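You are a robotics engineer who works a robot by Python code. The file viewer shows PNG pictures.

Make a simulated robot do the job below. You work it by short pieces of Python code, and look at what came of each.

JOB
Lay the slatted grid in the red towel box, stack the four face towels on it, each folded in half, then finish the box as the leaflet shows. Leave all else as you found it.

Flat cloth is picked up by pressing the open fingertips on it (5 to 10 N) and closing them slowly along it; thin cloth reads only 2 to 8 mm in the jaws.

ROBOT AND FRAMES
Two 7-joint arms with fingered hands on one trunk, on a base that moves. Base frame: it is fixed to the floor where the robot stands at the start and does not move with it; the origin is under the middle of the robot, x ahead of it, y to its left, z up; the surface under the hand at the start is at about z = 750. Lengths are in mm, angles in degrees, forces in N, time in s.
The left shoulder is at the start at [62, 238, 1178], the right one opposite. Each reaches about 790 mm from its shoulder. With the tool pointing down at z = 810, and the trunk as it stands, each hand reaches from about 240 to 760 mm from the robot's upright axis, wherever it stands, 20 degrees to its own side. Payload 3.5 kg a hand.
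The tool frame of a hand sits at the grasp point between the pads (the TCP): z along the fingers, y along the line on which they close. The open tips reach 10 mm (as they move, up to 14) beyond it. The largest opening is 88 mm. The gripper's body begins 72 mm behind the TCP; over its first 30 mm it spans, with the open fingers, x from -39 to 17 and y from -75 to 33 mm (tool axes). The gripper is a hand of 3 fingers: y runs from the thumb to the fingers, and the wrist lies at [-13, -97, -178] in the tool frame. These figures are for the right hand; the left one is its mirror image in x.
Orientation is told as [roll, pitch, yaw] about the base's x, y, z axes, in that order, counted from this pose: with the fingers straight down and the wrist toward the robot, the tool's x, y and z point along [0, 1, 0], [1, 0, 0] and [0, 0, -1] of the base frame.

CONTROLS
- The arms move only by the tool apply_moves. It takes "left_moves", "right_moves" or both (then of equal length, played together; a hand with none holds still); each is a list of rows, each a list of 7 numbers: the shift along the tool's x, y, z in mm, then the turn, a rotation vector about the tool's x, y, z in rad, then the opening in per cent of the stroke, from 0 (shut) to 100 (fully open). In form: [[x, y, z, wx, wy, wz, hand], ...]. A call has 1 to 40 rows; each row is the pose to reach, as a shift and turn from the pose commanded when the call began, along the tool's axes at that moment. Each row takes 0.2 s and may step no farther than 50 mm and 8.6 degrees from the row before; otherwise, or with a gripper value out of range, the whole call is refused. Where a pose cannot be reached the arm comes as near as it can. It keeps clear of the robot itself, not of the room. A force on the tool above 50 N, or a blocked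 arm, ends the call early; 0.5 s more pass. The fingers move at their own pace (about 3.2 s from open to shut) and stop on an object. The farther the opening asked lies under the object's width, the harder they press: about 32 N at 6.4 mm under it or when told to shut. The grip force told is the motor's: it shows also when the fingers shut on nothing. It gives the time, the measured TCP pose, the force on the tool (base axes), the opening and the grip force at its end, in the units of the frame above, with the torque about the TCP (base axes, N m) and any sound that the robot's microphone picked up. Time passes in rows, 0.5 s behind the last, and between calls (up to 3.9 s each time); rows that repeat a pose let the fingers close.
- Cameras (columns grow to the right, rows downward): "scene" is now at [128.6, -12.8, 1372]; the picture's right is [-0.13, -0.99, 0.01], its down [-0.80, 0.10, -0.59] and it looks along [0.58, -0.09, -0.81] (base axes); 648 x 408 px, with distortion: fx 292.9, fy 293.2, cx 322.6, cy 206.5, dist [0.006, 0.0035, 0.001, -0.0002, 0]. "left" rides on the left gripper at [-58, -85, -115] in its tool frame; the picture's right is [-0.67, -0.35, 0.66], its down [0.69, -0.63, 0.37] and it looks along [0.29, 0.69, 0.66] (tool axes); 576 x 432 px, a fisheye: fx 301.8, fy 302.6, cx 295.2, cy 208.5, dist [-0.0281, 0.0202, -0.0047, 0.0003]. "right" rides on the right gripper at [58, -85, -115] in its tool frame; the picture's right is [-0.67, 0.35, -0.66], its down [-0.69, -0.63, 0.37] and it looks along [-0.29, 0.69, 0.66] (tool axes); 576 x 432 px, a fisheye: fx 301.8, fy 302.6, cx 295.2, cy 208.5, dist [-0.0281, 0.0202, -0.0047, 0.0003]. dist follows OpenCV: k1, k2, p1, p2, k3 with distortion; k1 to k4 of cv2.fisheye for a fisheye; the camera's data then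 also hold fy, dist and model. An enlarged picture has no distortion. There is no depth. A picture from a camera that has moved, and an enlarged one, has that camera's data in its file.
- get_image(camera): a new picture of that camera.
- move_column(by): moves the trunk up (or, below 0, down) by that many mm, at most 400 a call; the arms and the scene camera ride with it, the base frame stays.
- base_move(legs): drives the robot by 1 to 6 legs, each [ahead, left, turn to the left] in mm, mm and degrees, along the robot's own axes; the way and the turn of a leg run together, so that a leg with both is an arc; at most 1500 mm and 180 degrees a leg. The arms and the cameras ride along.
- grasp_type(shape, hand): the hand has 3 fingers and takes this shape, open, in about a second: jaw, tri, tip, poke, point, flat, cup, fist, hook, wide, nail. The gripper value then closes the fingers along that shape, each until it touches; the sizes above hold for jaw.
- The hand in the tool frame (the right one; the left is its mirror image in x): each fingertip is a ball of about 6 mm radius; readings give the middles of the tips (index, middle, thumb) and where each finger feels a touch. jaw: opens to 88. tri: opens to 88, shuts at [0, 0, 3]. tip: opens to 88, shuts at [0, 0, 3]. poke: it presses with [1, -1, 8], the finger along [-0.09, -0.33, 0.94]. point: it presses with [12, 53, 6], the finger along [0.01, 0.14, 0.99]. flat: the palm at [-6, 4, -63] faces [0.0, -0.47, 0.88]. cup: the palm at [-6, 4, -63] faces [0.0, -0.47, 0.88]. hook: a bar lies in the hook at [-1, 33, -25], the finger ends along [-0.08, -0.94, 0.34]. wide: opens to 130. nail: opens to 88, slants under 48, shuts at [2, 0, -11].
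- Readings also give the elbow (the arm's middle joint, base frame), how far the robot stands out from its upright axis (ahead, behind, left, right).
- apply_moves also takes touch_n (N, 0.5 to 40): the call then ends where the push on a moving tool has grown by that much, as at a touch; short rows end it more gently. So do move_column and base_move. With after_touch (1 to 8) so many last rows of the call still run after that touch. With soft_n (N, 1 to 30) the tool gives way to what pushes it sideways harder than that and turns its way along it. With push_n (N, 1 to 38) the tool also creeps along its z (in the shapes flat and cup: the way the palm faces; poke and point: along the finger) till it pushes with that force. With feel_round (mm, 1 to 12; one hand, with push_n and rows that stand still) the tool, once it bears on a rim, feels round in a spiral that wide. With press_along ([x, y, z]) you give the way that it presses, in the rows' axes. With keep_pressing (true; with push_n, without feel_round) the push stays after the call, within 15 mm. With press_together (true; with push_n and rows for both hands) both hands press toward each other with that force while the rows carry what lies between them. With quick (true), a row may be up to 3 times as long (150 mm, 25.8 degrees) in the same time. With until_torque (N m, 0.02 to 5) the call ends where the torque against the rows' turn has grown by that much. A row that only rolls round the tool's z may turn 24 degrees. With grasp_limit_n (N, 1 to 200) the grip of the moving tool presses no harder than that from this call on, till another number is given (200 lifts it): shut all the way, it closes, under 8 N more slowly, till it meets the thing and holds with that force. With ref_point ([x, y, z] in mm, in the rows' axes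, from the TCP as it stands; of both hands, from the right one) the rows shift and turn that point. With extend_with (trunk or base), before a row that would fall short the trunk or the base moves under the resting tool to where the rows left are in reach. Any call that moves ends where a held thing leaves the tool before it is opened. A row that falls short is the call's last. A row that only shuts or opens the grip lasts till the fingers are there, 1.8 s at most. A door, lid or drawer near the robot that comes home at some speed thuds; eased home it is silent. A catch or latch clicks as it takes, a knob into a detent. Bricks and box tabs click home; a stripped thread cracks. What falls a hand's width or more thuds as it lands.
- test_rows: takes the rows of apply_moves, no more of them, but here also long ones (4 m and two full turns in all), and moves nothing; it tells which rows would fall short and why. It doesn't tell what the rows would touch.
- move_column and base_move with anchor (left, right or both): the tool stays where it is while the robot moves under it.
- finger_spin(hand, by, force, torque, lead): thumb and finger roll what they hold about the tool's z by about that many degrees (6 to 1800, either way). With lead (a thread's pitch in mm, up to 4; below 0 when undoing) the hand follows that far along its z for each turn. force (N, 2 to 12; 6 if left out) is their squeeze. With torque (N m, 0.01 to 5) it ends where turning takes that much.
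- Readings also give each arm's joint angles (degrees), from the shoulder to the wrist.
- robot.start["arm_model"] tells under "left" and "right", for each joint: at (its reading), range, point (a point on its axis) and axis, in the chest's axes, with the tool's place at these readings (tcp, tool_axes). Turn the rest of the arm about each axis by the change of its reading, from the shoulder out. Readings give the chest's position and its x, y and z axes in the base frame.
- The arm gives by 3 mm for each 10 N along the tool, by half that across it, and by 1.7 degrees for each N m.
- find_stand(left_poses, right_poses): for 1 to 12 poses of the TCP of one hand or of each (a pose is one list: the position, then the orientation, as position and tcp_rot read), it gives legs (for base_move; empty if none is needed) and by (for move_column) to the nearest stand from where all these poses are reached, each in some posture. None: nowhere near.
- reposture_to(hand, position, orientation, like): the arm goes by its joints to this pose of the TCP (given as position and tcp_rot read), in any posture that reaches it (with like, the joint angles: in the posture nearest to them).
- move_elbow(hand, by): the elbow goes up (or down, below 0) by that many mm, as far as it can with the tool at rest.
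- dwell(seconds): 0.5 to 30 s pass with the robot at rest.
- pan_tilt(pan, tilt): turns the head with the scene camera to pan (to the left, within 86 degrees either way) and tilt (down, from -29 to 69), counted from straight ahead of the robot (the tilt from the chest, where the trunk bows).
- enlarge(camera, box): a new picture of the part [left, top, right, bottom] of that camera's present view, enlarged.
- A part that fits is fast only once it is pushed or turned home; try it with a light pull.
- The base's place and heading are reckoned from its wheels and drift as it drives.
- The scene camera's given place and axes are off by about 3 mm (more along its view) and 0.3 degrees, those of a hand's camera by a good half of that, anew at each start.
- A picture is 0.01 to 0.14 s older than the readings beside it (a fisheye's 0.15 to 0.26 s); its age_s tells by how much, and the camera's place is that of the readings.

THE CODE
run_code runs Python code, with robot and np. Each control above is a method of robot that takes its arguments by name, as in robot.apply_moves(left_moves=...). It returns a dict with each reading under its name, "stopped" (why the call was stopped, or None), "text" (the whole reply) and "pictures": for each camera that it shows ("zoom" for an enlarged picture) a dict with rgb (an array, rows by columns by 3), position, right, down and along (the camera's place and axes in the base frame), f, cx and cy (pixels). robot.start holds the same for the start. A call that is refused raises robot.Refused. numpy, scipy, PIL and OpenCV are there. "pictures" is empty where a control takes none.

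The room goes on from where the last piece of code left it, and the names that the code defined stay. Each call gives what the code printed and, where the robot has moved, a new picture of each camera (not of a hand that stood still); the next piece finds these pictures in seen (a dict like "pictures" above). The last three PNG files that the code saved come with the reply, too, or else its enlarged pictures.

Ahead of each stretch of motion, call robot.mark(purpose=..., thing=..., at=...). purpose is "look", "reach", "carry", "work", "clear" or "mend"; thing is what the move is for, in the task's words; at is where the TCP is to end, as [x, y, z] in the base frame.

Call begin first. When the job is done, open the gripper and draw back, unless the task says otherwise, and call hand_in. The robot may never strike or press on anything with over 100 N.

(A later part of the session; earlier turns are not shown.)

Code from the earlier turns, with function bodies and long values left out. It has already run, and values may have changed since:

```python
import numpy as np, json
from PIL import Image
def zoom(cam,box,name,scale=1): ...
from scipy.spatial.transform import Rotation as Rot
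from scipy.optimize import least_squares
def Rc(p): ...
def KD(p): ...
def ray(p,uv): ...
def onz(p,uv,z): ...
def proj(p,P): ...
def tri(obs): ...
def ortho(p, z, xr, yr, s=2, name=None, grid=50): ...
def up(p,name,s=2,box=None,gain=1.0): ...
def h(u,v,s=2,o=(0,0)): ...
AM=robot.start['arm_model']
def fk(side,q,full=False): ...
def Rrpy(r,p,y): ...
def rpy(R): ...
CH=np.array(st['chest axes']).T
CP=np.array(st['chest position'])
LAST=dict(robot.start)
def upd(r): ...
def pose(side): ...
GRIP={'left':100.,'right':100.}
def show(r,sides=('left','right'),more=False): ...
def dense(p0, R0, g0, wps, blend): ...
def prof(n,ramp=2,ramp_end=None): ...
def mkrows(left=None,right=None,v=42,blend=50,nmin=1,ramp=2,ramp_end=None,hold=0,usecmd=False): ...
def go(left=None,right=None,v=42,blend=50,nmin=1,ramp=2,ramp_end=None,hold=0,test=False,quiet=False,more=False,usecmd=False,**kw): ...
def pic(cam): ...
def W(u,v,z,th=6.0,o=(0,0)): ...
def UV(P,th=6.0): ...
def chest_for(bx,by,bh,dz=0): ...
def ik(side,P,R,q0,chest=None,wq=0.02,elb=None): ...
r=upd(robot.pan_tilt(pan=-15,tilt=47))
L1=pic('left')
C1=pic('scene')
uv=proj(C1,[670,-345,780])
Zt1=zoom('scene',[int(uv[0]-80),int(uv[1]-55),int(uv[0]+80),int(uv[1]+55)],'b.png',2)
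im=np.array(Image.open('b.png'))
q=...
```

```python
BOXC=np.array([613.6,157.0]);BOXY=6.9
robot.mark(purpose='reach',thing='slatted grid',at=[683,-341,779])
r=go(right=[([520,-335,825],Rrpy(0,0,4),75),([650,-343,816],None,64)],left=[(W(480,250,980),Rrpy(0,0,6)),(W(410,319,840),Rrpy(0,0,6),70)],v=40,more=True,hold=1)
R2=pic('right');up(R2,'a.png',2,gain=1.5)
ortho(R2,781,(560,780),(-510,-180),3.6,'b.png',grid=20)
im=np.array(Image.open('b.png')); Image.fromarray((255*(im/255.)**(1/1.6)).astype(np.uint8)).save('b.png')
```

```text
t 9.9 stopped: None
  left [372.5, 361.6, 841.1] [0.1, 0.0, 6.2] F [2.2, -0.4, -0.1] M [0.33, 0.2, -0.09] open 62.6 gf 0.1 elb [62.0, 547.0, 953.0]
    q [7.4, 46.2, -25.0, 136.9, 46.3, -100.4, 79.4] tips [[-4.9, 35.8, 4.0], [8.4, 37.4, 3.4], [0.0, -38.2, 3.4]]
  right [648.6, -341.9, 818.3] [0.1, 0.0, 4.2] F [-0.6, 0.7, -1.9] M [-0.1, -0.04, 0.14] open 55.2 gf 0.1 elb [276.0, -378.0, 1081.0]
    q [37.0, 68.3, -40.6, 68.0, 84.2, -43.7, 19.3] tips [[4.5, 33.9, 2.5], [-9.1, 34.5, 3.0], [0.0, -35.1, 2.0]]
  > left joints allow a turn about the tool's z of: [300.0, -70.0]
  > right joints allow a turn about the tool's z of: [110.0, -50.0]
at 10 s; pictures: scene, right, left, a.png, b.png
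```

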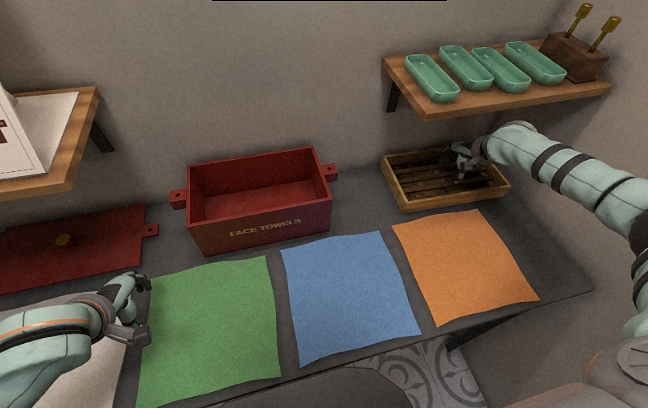

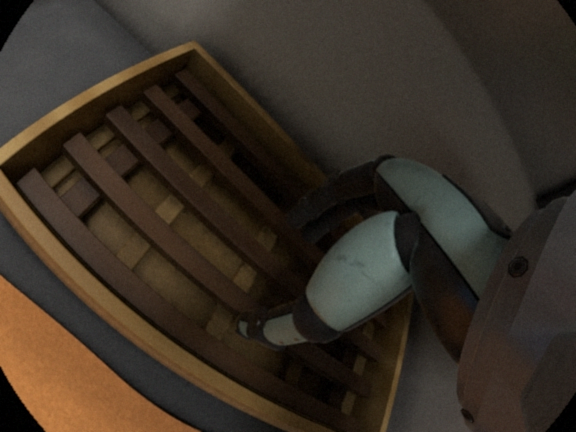

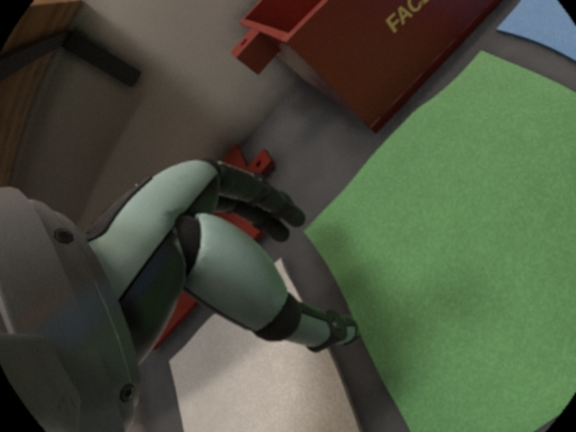

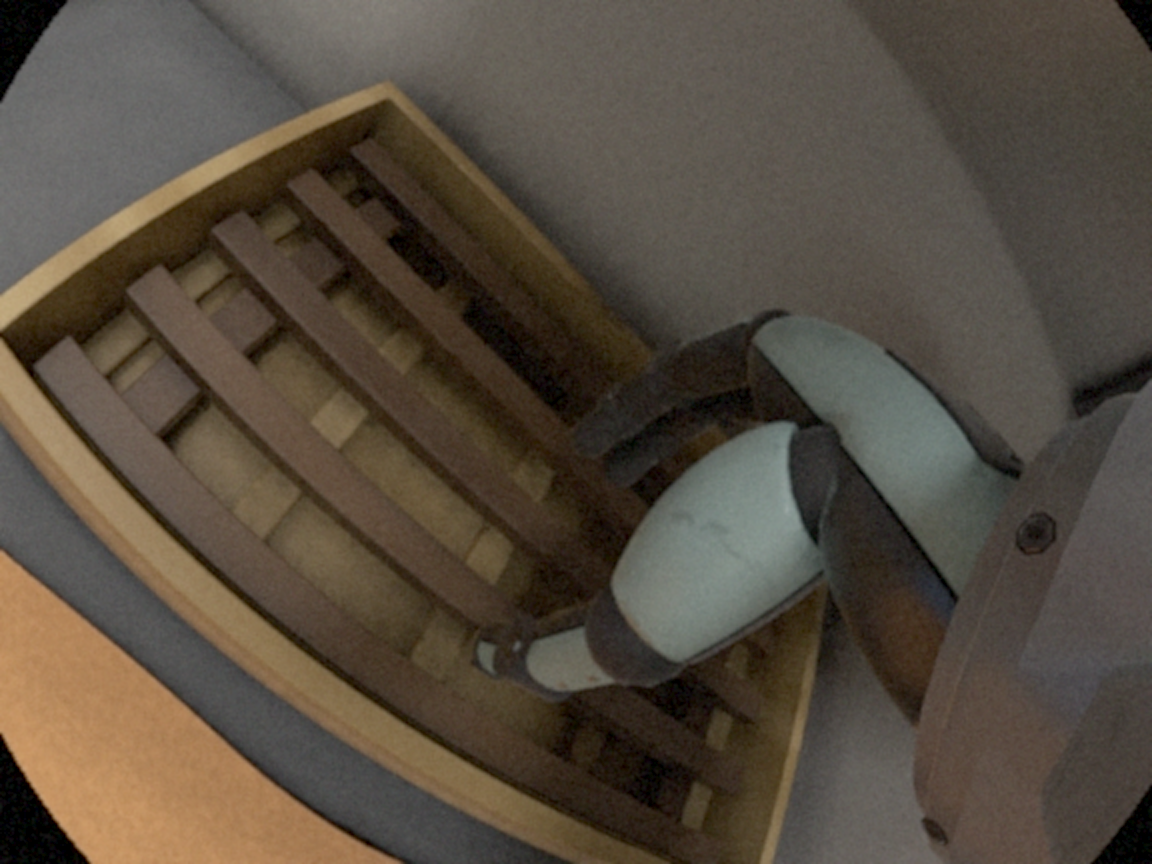

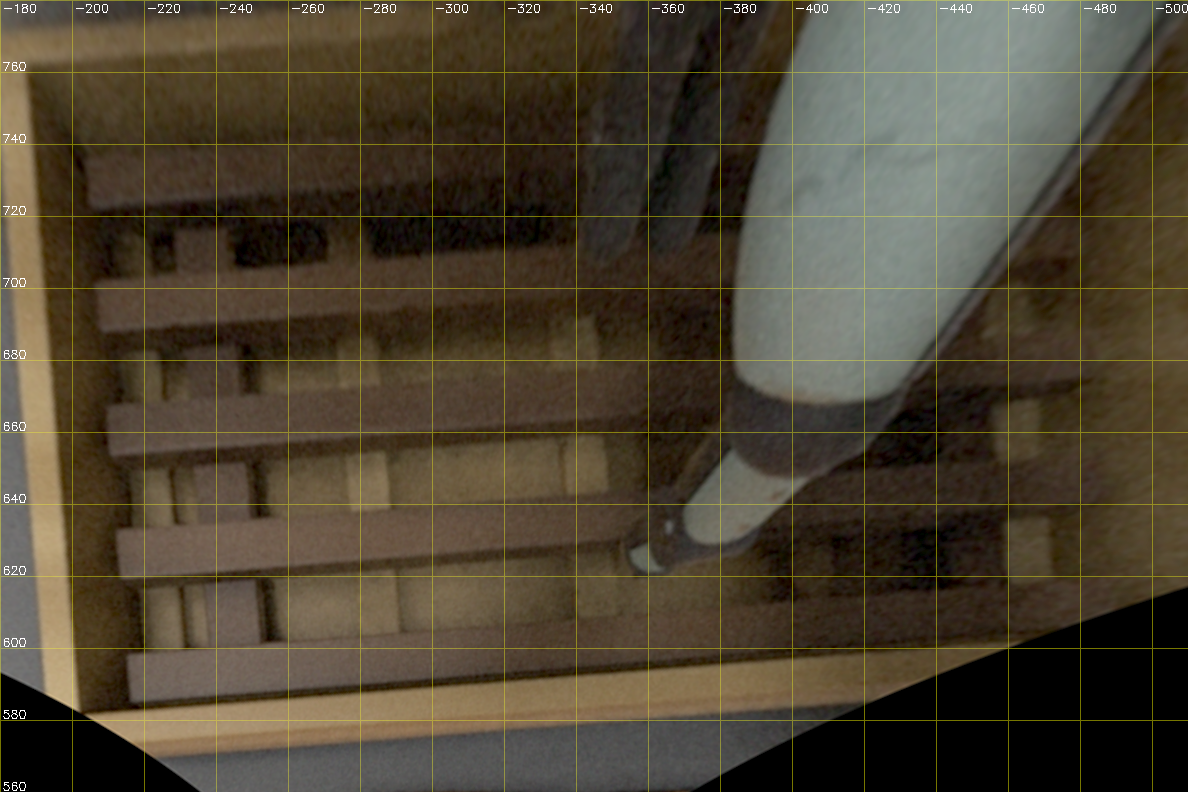

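```python
p,R=pose('right')
print([proj(R2,p+R@np.array(t))*2 for t in LAST['right_fingertips']])
r=go(right=[([685.5,-344,806],Rrpy(0,0,4),64),([685.5,-344,778.5],None,64)],v=14,blend=14,touch_n=7,more=True,ramp=1)
R3=pic('right');up(R3,'a.png',3,box=[150,130,450,400],gain=1.7)
uv=proj(pic('scene'),[650,-345,880]);z=zoom('scene',[int(uv[0]-90),int(uv[1]-70),int(uv[0]+90),int(uv[1]+60)],'b.png',2);up(z,'b.png',2,gain=1.4)
```

```text
[array([589.9, 434.1]), array([620.1, 464.3]), array([497.9, 645.3])]
t 12.9 stopped: None
  right [685.9, -344.2, 780.2] [-0.3, 0.0, 3.7] F [1.2, -0.2, 2.6] M [0.12, -0.07, 0.22] open 54.8 gf 0.0 elb [318.0, -328.0, 1051.0]
    q [44.4, 55.7, -40.0, 45.6, 88.2, -42.2, 2.7] tips [[4.5, 33.9, 2.5], [-9.1, 34.5, 3.0], [0.0, -35.1, 2.0]]
  > right_touch: [-, [-9.0, 46.7, -2.0], [0.1, -42.6, -1.4]]
  > right joints allow a turn about the tool's z of: [0.0, -20.0]
at 13 s; pictures: scene, right, a.png, b.png
```

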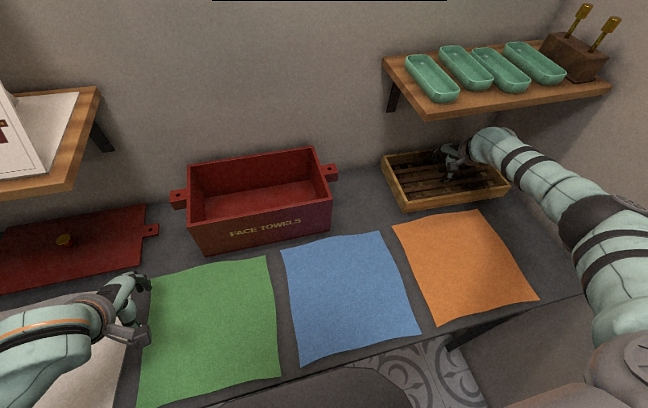

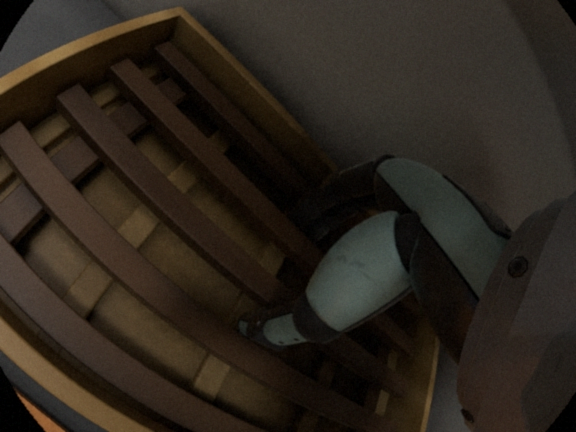

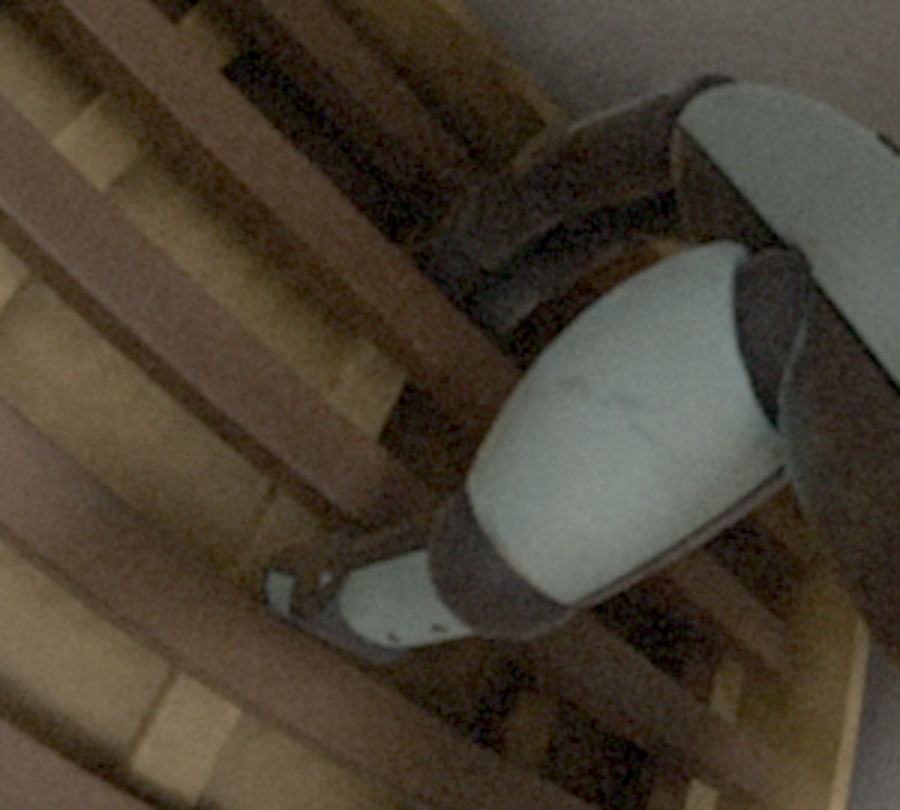

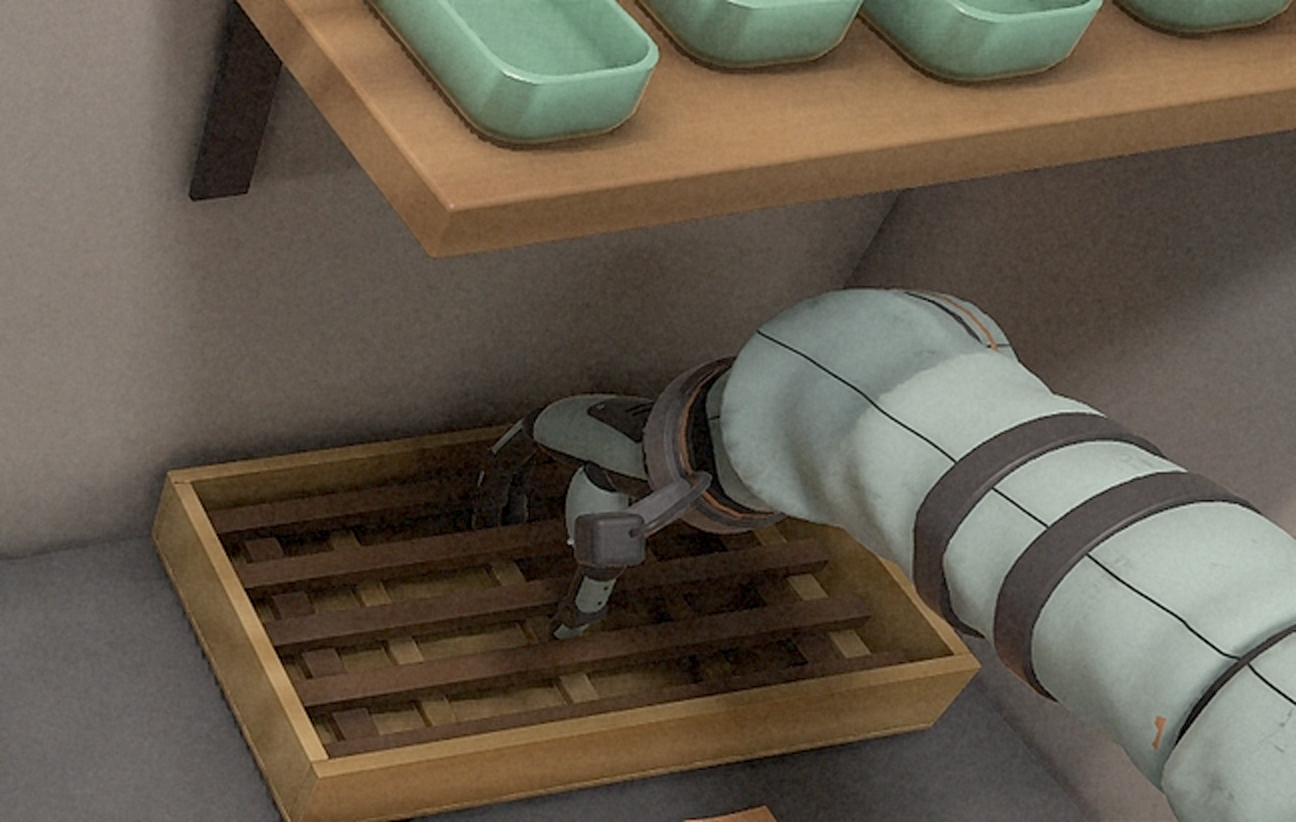

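```python
r=upd(robot.apply_moves(right_moves=[[0,0,0,0,0,0,56],[0,0,0,0,0,0,48],[0,0,0,0,0,0,42],[0,0,0,0,0,0,42],[0,0,0,0,0,0,42]],grasp_limit_n=26));GRIP['right']=42;show(r,['right'],True)
R4=pic('right')
if 42<r['right_opening']<52:
    robot.mark(purpose='carry',thing='slatted grid',at=[631,159,782])
    p,R=pose('right')
    r=go(right=[(p+[0,0,42],)],v=10,ramp=1,more=True,hold=2)
R5=pic('right')
uv=proj(pic('scene'),[650,-345,880]);z=zoom('scene',[int(uv[0]-90),int(uv[1]-70),int(uv[0]+90),int(uv[1]+60)],'b.png',2);up(z,'b.png',2,gain=1.4)
```

```text
t 14.6 stopped: None
  right [686.3, -344.0, 779.3] [-0.2, 0.2, 3.8] F [2.3, -0.6, 0.6] M [-0.15, 0.06, 0.19] open 39.2 gf 12.5 elb [318.0, -328.0, 1051.0]
    q [44.5, 55.6, -40.0, 45.4, 88.3, -42.4, 2.6] tips [[5.1, 28.7, 2.6], [-8.8, 28.5, 2.6], [0.2, -26.5, 3.3]]
  > right_touch: [[5.4, 25.2, 3.0], [-9.9, 26.2, 2.3], [0.2, -23.0, 3.9]]
  > right joints allow a turn about the tool's z of: [0.0, -20.0]
at 15 s; pictures: scene, right, b.png
```

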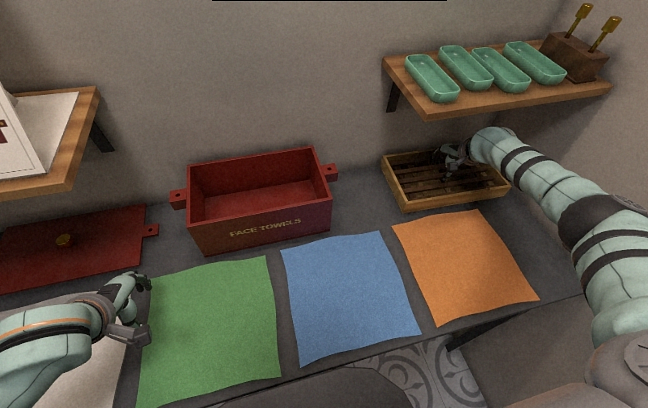

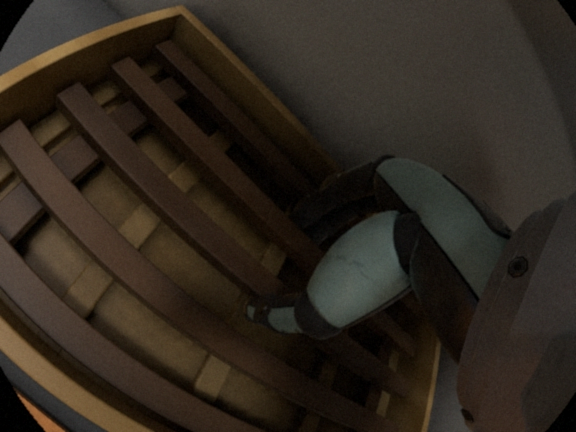

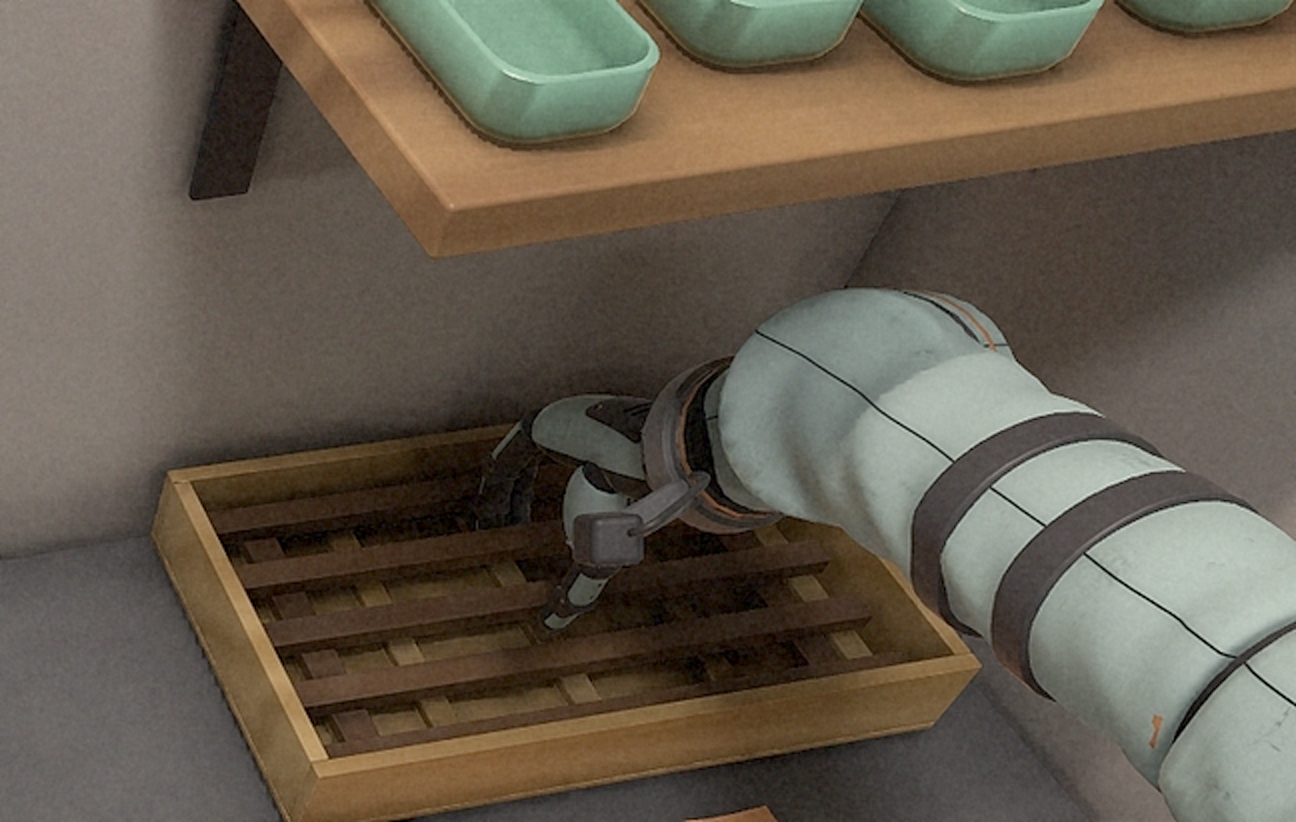

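```python
robot.mark(purpose='carry',thing='slatted grid',at=[631,159,782])
rows=[[0,0,0,0,0,0,36],[0,0,0,0,0,0,36]]+[[0,0,-z,0,0,0,36] for z in (4,12,22,32,39,42,42,42)]
r=upd(robot.apply_moves(right_moves=rows));GRIP['right']=36;show(r,['right'],True)
R5=pic('right')
uv=proj(pic('scene'),[650,-345,880]);z=zoom('scene',[int(uv[0]-90),int(uv[1]-70),int(uv[0]+90),int(uv[1]+60)],'b.png',2);up(z,'b.png',2,gain=1.4)
Image.fromarray(np.hstack([R4['rgb'],R5['rgb']])).save('a.png')
```

```text
t 16.9 stopped: None
  right [686.6, -344.5, 820.6] [-0.2, 0.2, 3.8] F [0.1, 0.6, -5.0] M [0.02, -0.11, 0.11] open 37.8 gf 25.7 elb [310.0, -347.0, 1071.0]
    q [44.5, 61.2, -39.9, 53.9, 87.5, -47.1, 10.6] tips [[4.5, 28.1, 2.1], [-8.8, 28.5, 2.6], [0.2, -26.5, 3.3]]
  > right_touch: [[4.1, 25.1, 2.7], [-8.5, 25.1, 3.2], [-0.2, -22.8, 1.8]]
  > right joints allow a turn about the tool's z of: [90.0, -30.0]
at 17 s; pictures: scene, right, b.png, a.png
```

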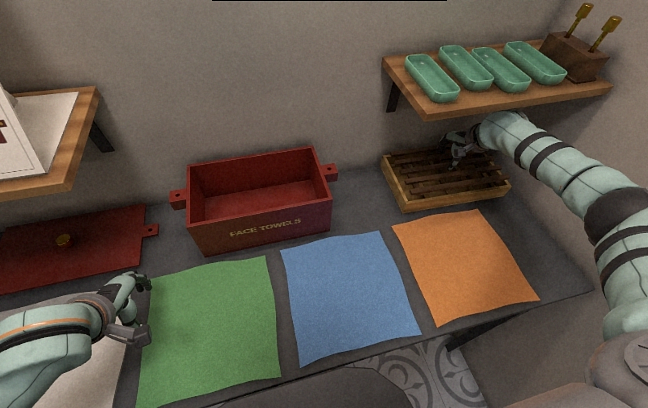

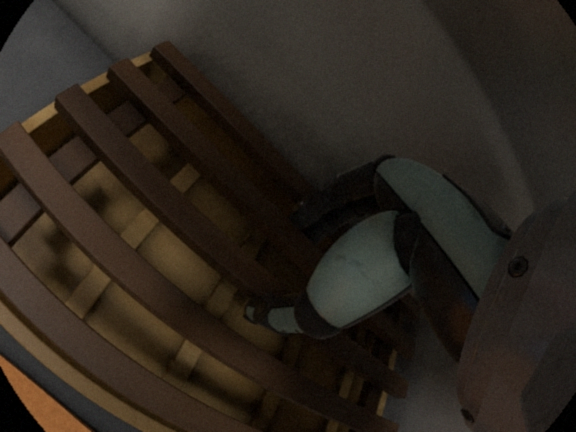

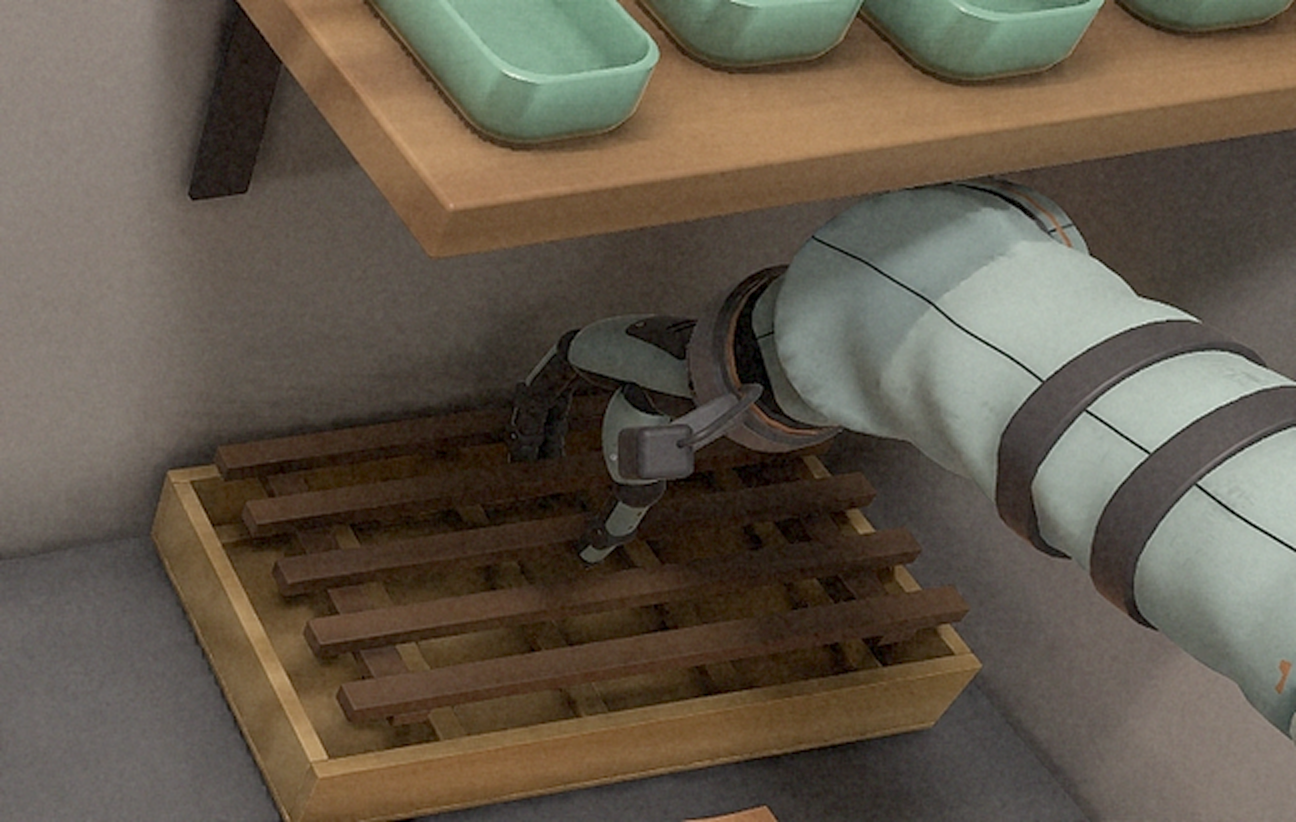

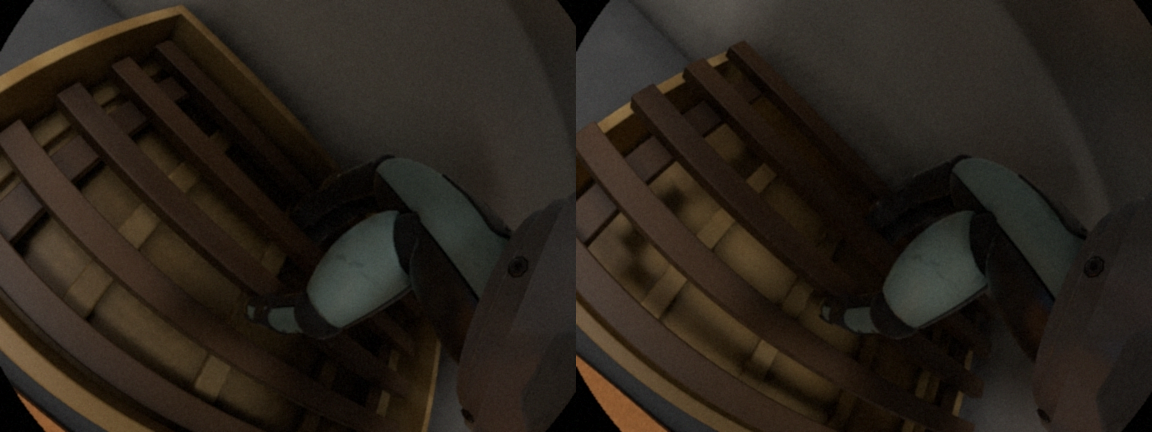

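```python
tg=np.r_[BOXC+16.1*np.array([np.cos(np.radians(6.9)),np.sin(np.radians(6.9))]),906]
wp=[(W(545,-405,832),Rrpy(0,0,4.5)),(W(515,-280,922),Rrpy(0,0,5.5)),(W(610,20,930),Rrpy(0,0,6.7)),(tg,Rrpy(0,0,6.7))]
go(right=wp,v=36,blend=45,test=True)
r=go(right=wp,v=36,blend=45,ramp=3,more=True,hold=1)
R6=pic('right');C=pic('scene')
uv=proj(C,[613,157,880]);Zb=zoom('scene',[int(uv[0]-100),int(uv[1]-65),int(uv[0]+100),int(uv[1]+65)],'b.png',2);up(Zb,'b.png',2,gain=1.4)
up(R6,'a.png',2,gain=1.4)
```

```text
20 rows: every row is in reach
right fingertips at the last pose, as now bent (base frame): [[655.0, 168.0, 903.0], [658.0, 154.0, 903.0], [601.0, 156.0, 903.0]]
t 21.5 stopped: None
  right [628.3, 160.5, 906.4] [0.0, -0.1, 6.7] F [-1.7, 0.3, -3.5] M [0.03, -0.25, -0.01] open 37.2 gf 26.1 elb [404.0, -122.0, 1069.0]
    q [71.0, 21.0, -56.7, 76.4, 59.5, -94.1, 92.2] tips [[4.5, 28.1, 2.1], [-8.8, 28.5, 2.6], [1.0, -26.1, 1.2]]
  > right_touch: [[4.7, 24.9, 3.4], [-8.4, 24.9, 3.1], [0.6, -23.0, 1.9]]
  > right joints allow a turn about the tool's z of: [60.0, -100.0]
at 21 s; pictures: scene, right, b.png, a.png
```

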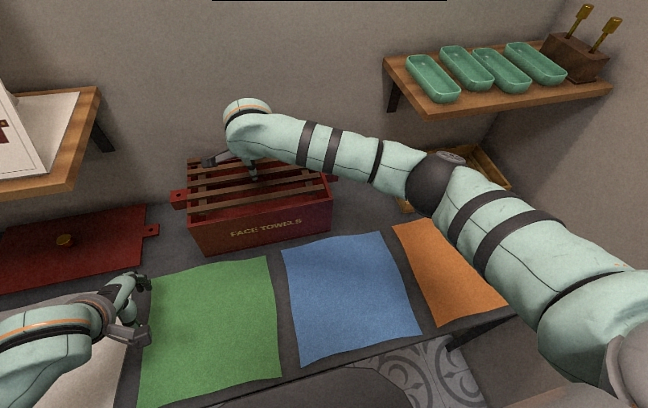

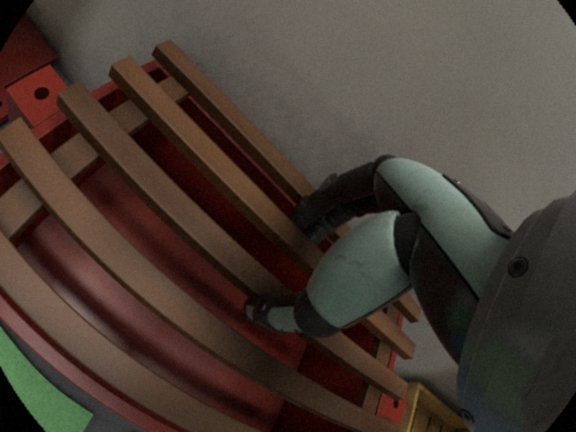

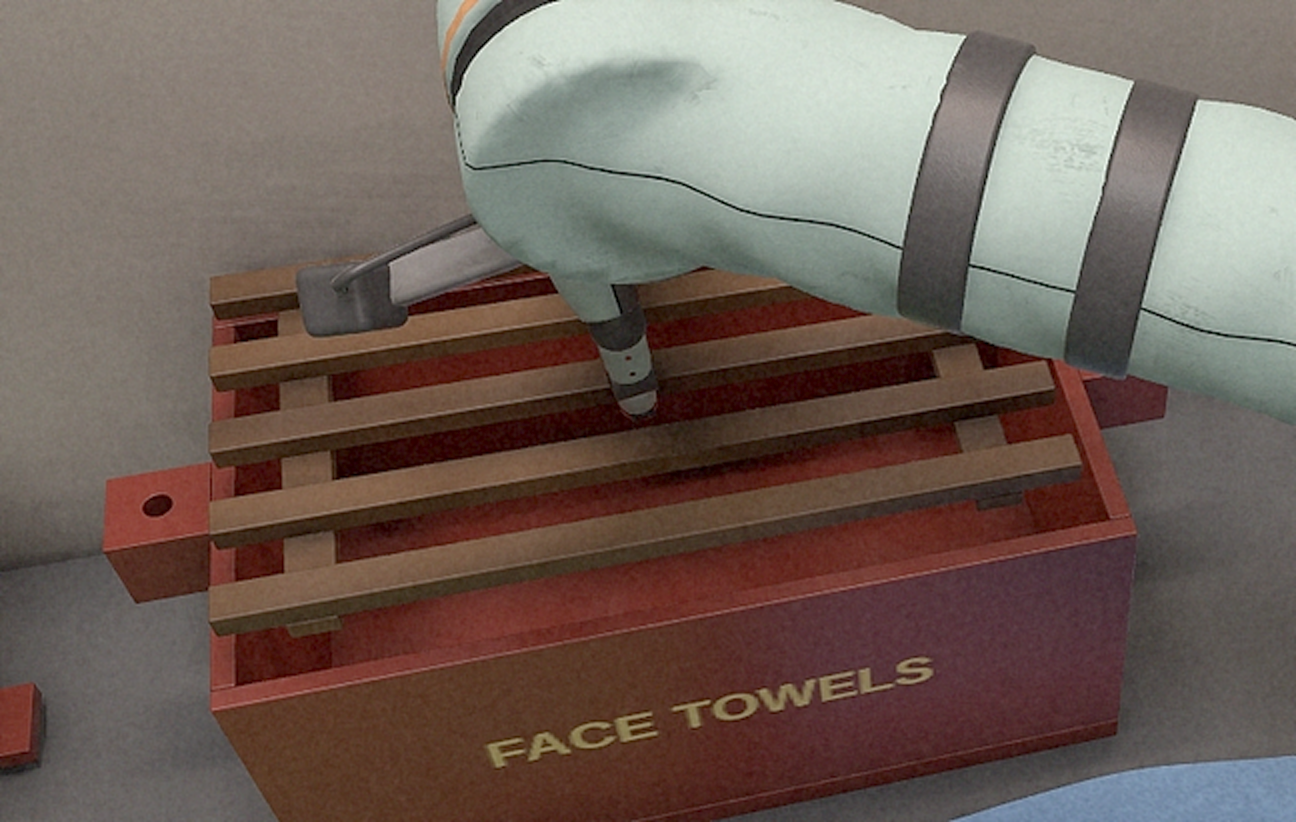

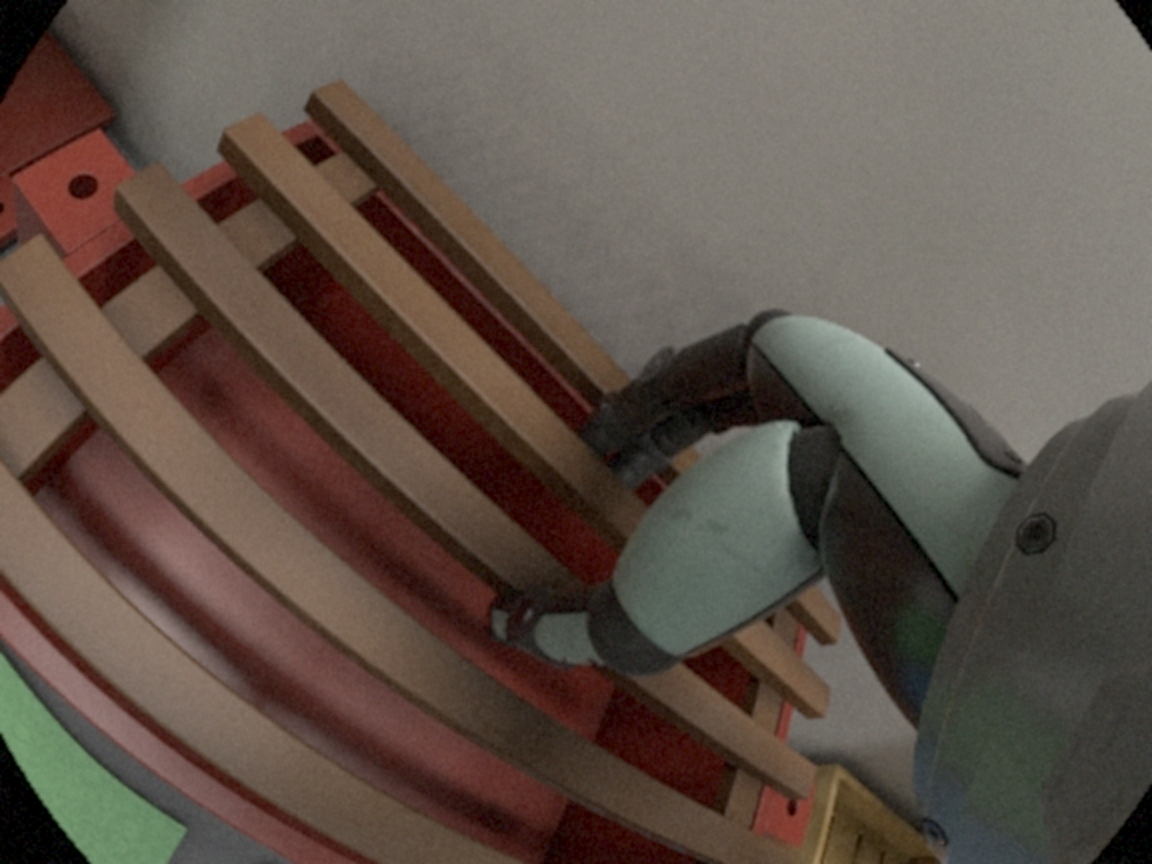

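```python
print('s3 L near',tri([(Zb,h(210,424)),(R6,h(119,183))]))
print('s5 L far',tri([(Zb,h(209,277)),(R6,h(341,81))]))
print('hole L',tri([(Zb,h(157,505)),(R6,h(83,186))]))
print('holes R6',onz(R6,h(83,186),878),onz(R6,h(792,806),878))
zt=909.3
g=[onz(Zb,h(*q),zt) for q in [(209,592),(1082,466),(209,277),(210,424)]];print('grid scene',g,UV(g,6.9))
b=[onz(Zb,h(*q),878) for q in [(234,687),(1109,518),(211,708),(1137,532),(157,505)]];print('box scene',b,UV(b,6.9))
g=[onz(R6,h(*q),zt) for q in [(119,183),(160,163),(341,81),(815,768),(811,792)]];print('grid hand',g,UV(g,6.9))
print('box hand',UV([onz(R6,h(83,186),878),onz(R6,h(792,806),878)],6.9), UV(np.r_[BOXC,878],6.9))
```

```text
s3 L near (array([588.1, 288.2, 918.4]), [2.6, 2.6])
s5 L far (array([676.6, 306.4, 903.3]), [0.5, 0.5])
hole L (array([596.2, 322.6, 875.2]), [0.0, 0.0])
holes R6 [595.1 320.3 878. ] [635.4 -14.5 878. ]
grid scene [array([529.5, 286.2, 909.3]), array([547.8,  13.4, 909.3]), array([669.2, 303.6, 909.3]), array([599.4, 294.6, 909.3])] [[560.1 220.5 909.3]
 [545.5 -52.5 909.3]
 [700.8 221.  909.3]
 [630.4 220.4 909.3]]
box scene [array([515.5, 287.1, 878. ]), array([549.7,   2.6, 878. ]), array([508.3, 293.2, 878. ]), array([542.6,  -6. , 878. ]), array([593.8, 321.3, 878. ])] [[546.2 223.1 878. ]
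 [546.1 -63.5 878. ]
 [539.9 230.  878. ]
 [537.9 -71.1 878. ]
 [628.1 247.6 878. ]]
grid hand [array([590.5, 292.1, 909.3]), array([602.4, 292.8, 909.3]), array([670.2, 301.6, 909.3]), array([633.1,  26.3, 909.3]), array([623.9,  24.4, 909.3])] [[621.3 219.  909.3]
 [633.2 218.3 909.3]
 [701.6 218.9 909.3]
 [631.7 -49.9 909.3]
 [622.3 -50.7 909.3]]
box hand [[629.2 246.5 878. ]
 [629.  -90.8 878. ]] [628.   82.1 878. ]
at 21 s; pictures: none, as the robot has not moved
```

```python
p,R=pose('right')
t=p+[2.8,-4.7,0]
r=go(right=[([t[0],t[1],899],),([t[0],t[1],774],)],v=10,blend=4,ramp=1,touch_n=6,more=True)
C=pic('scene');Zb=zoom('scene',[int(uv[0]-100),int(uv[1]-65),int(uv[0]+100),int(uv[1]+65)],'b.png',2);up(Zb,'b.png',2,gain=1.4)
up(pic('right'),'a.png',2,gain=1.5)
```

```text
t 27.2 stopped: None
  right [631.4, 156.0, 775.4] [0.1, -0.1, 6.7] F [0.4, 0.5, 0.4] M [-0.11, 0.09, 0.17] open 37.0 gf 26.1 elb [380.0, -102.0, 1022.0]
    q [64.1, 14.6, -64.7, 59.5, 44.4, -71.3, 86.7] tips [[4.5, 28.1, 2.1], [-8.8, 28.5, 2.6], [-0.6, -26.8, 2.1]]
  > right_touch: [[5.2, 25.4, 2.6], [-8.6, 25.3, 2.7], [0.9, -23.7, 2.7]]
  > right joints allow a turn about the tool's z of: [40.0, -40.0]
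at 27 s; pictures: scene, right, b.png, a.png
```

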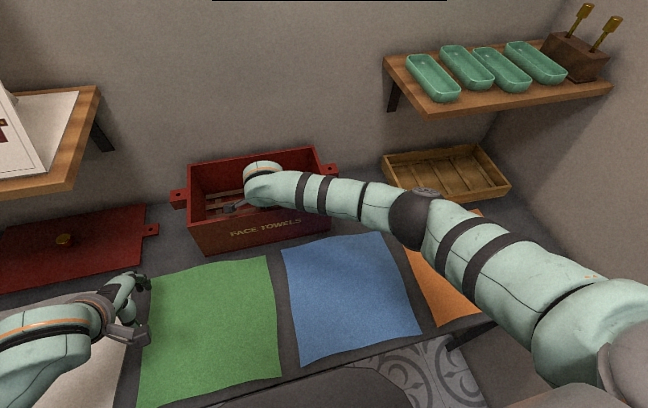

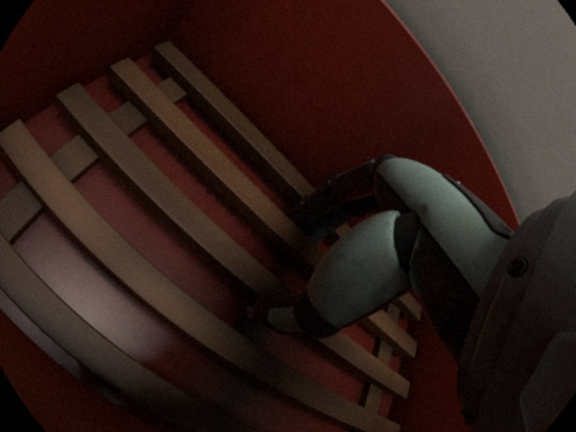

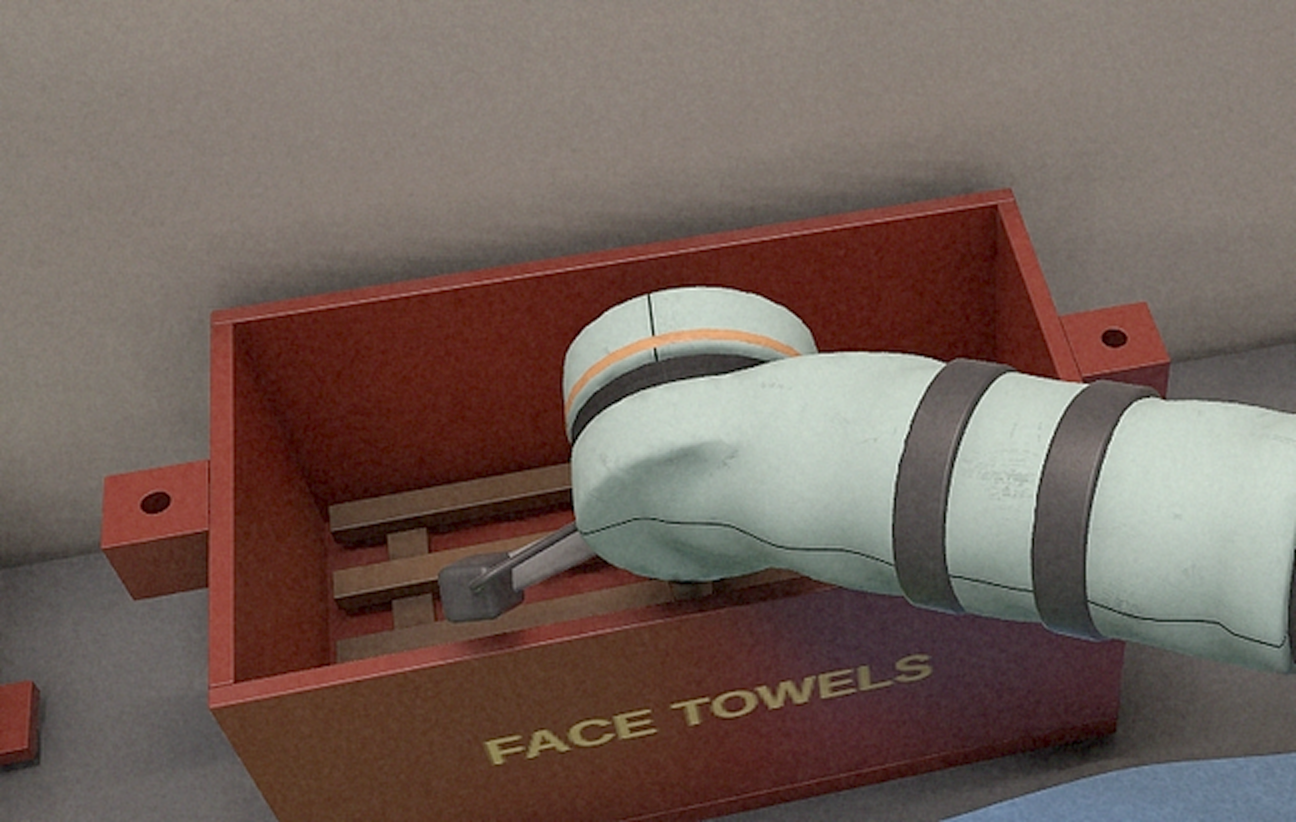

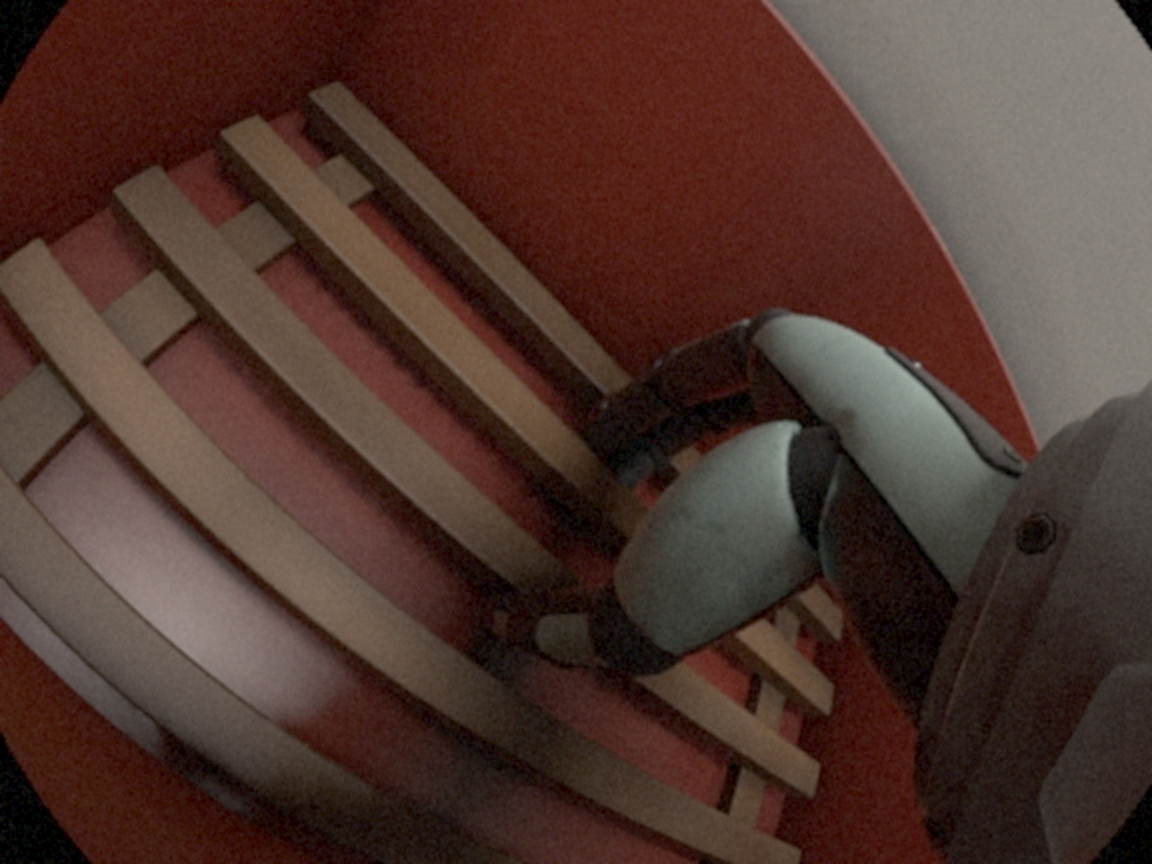

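```python
r=upd(robot.apply_moves(right_moves=[[0,0,1.5,0,0,0,36],[0,0,3,0,0,0,36]],touch_n=5));show(r,['right'],True)
R7=pic('right')
Image.fromarray(np.hstack([R6['rgb'],R7['rgb']])).save('a.png')
# towels seen from the head
C=pic('scene');ortho(C,753,(170,580),(-480,480),1.35,'b.png')
```

```text
t 28.4 stopped: stopped in row 2 (right hand): the force on the tool changed by as much as was asked; the commanded pose now lies on the row's line, as far along as the tool got
  right [631.2, 156.2, 775.4] [0.1, 0.0, 6.7] F [-0.5, 0.7, -0.7] M [-0.1, -0.24, 0.03] open 37.0 gf 26.2 elb [379.0, -102.0, 1022.0]
    q [64.1, 14.5, -64.6, 59.5, 44.3, -71.5, 86.7] tips [[4.5, 28.1, 2.1], [-8.8, 28.5, 2.6], [-0.6, -26.8, 2.1]]
  > right_touch: [[4.9, 24.9, 2.4], [-8.5, 24.9, 2.6], [-0.5, -22.4, 3.1]]
  > right joints allow a turn about the tool's z of: [40.0, -70.0]
  > stopped in row 2 (right hand): the force on the tool changed by as much as was asked; the commanded pose now lies on the row's line, as far along as the tool got
at 28 s; pictures: scene, a.png, b.png
```

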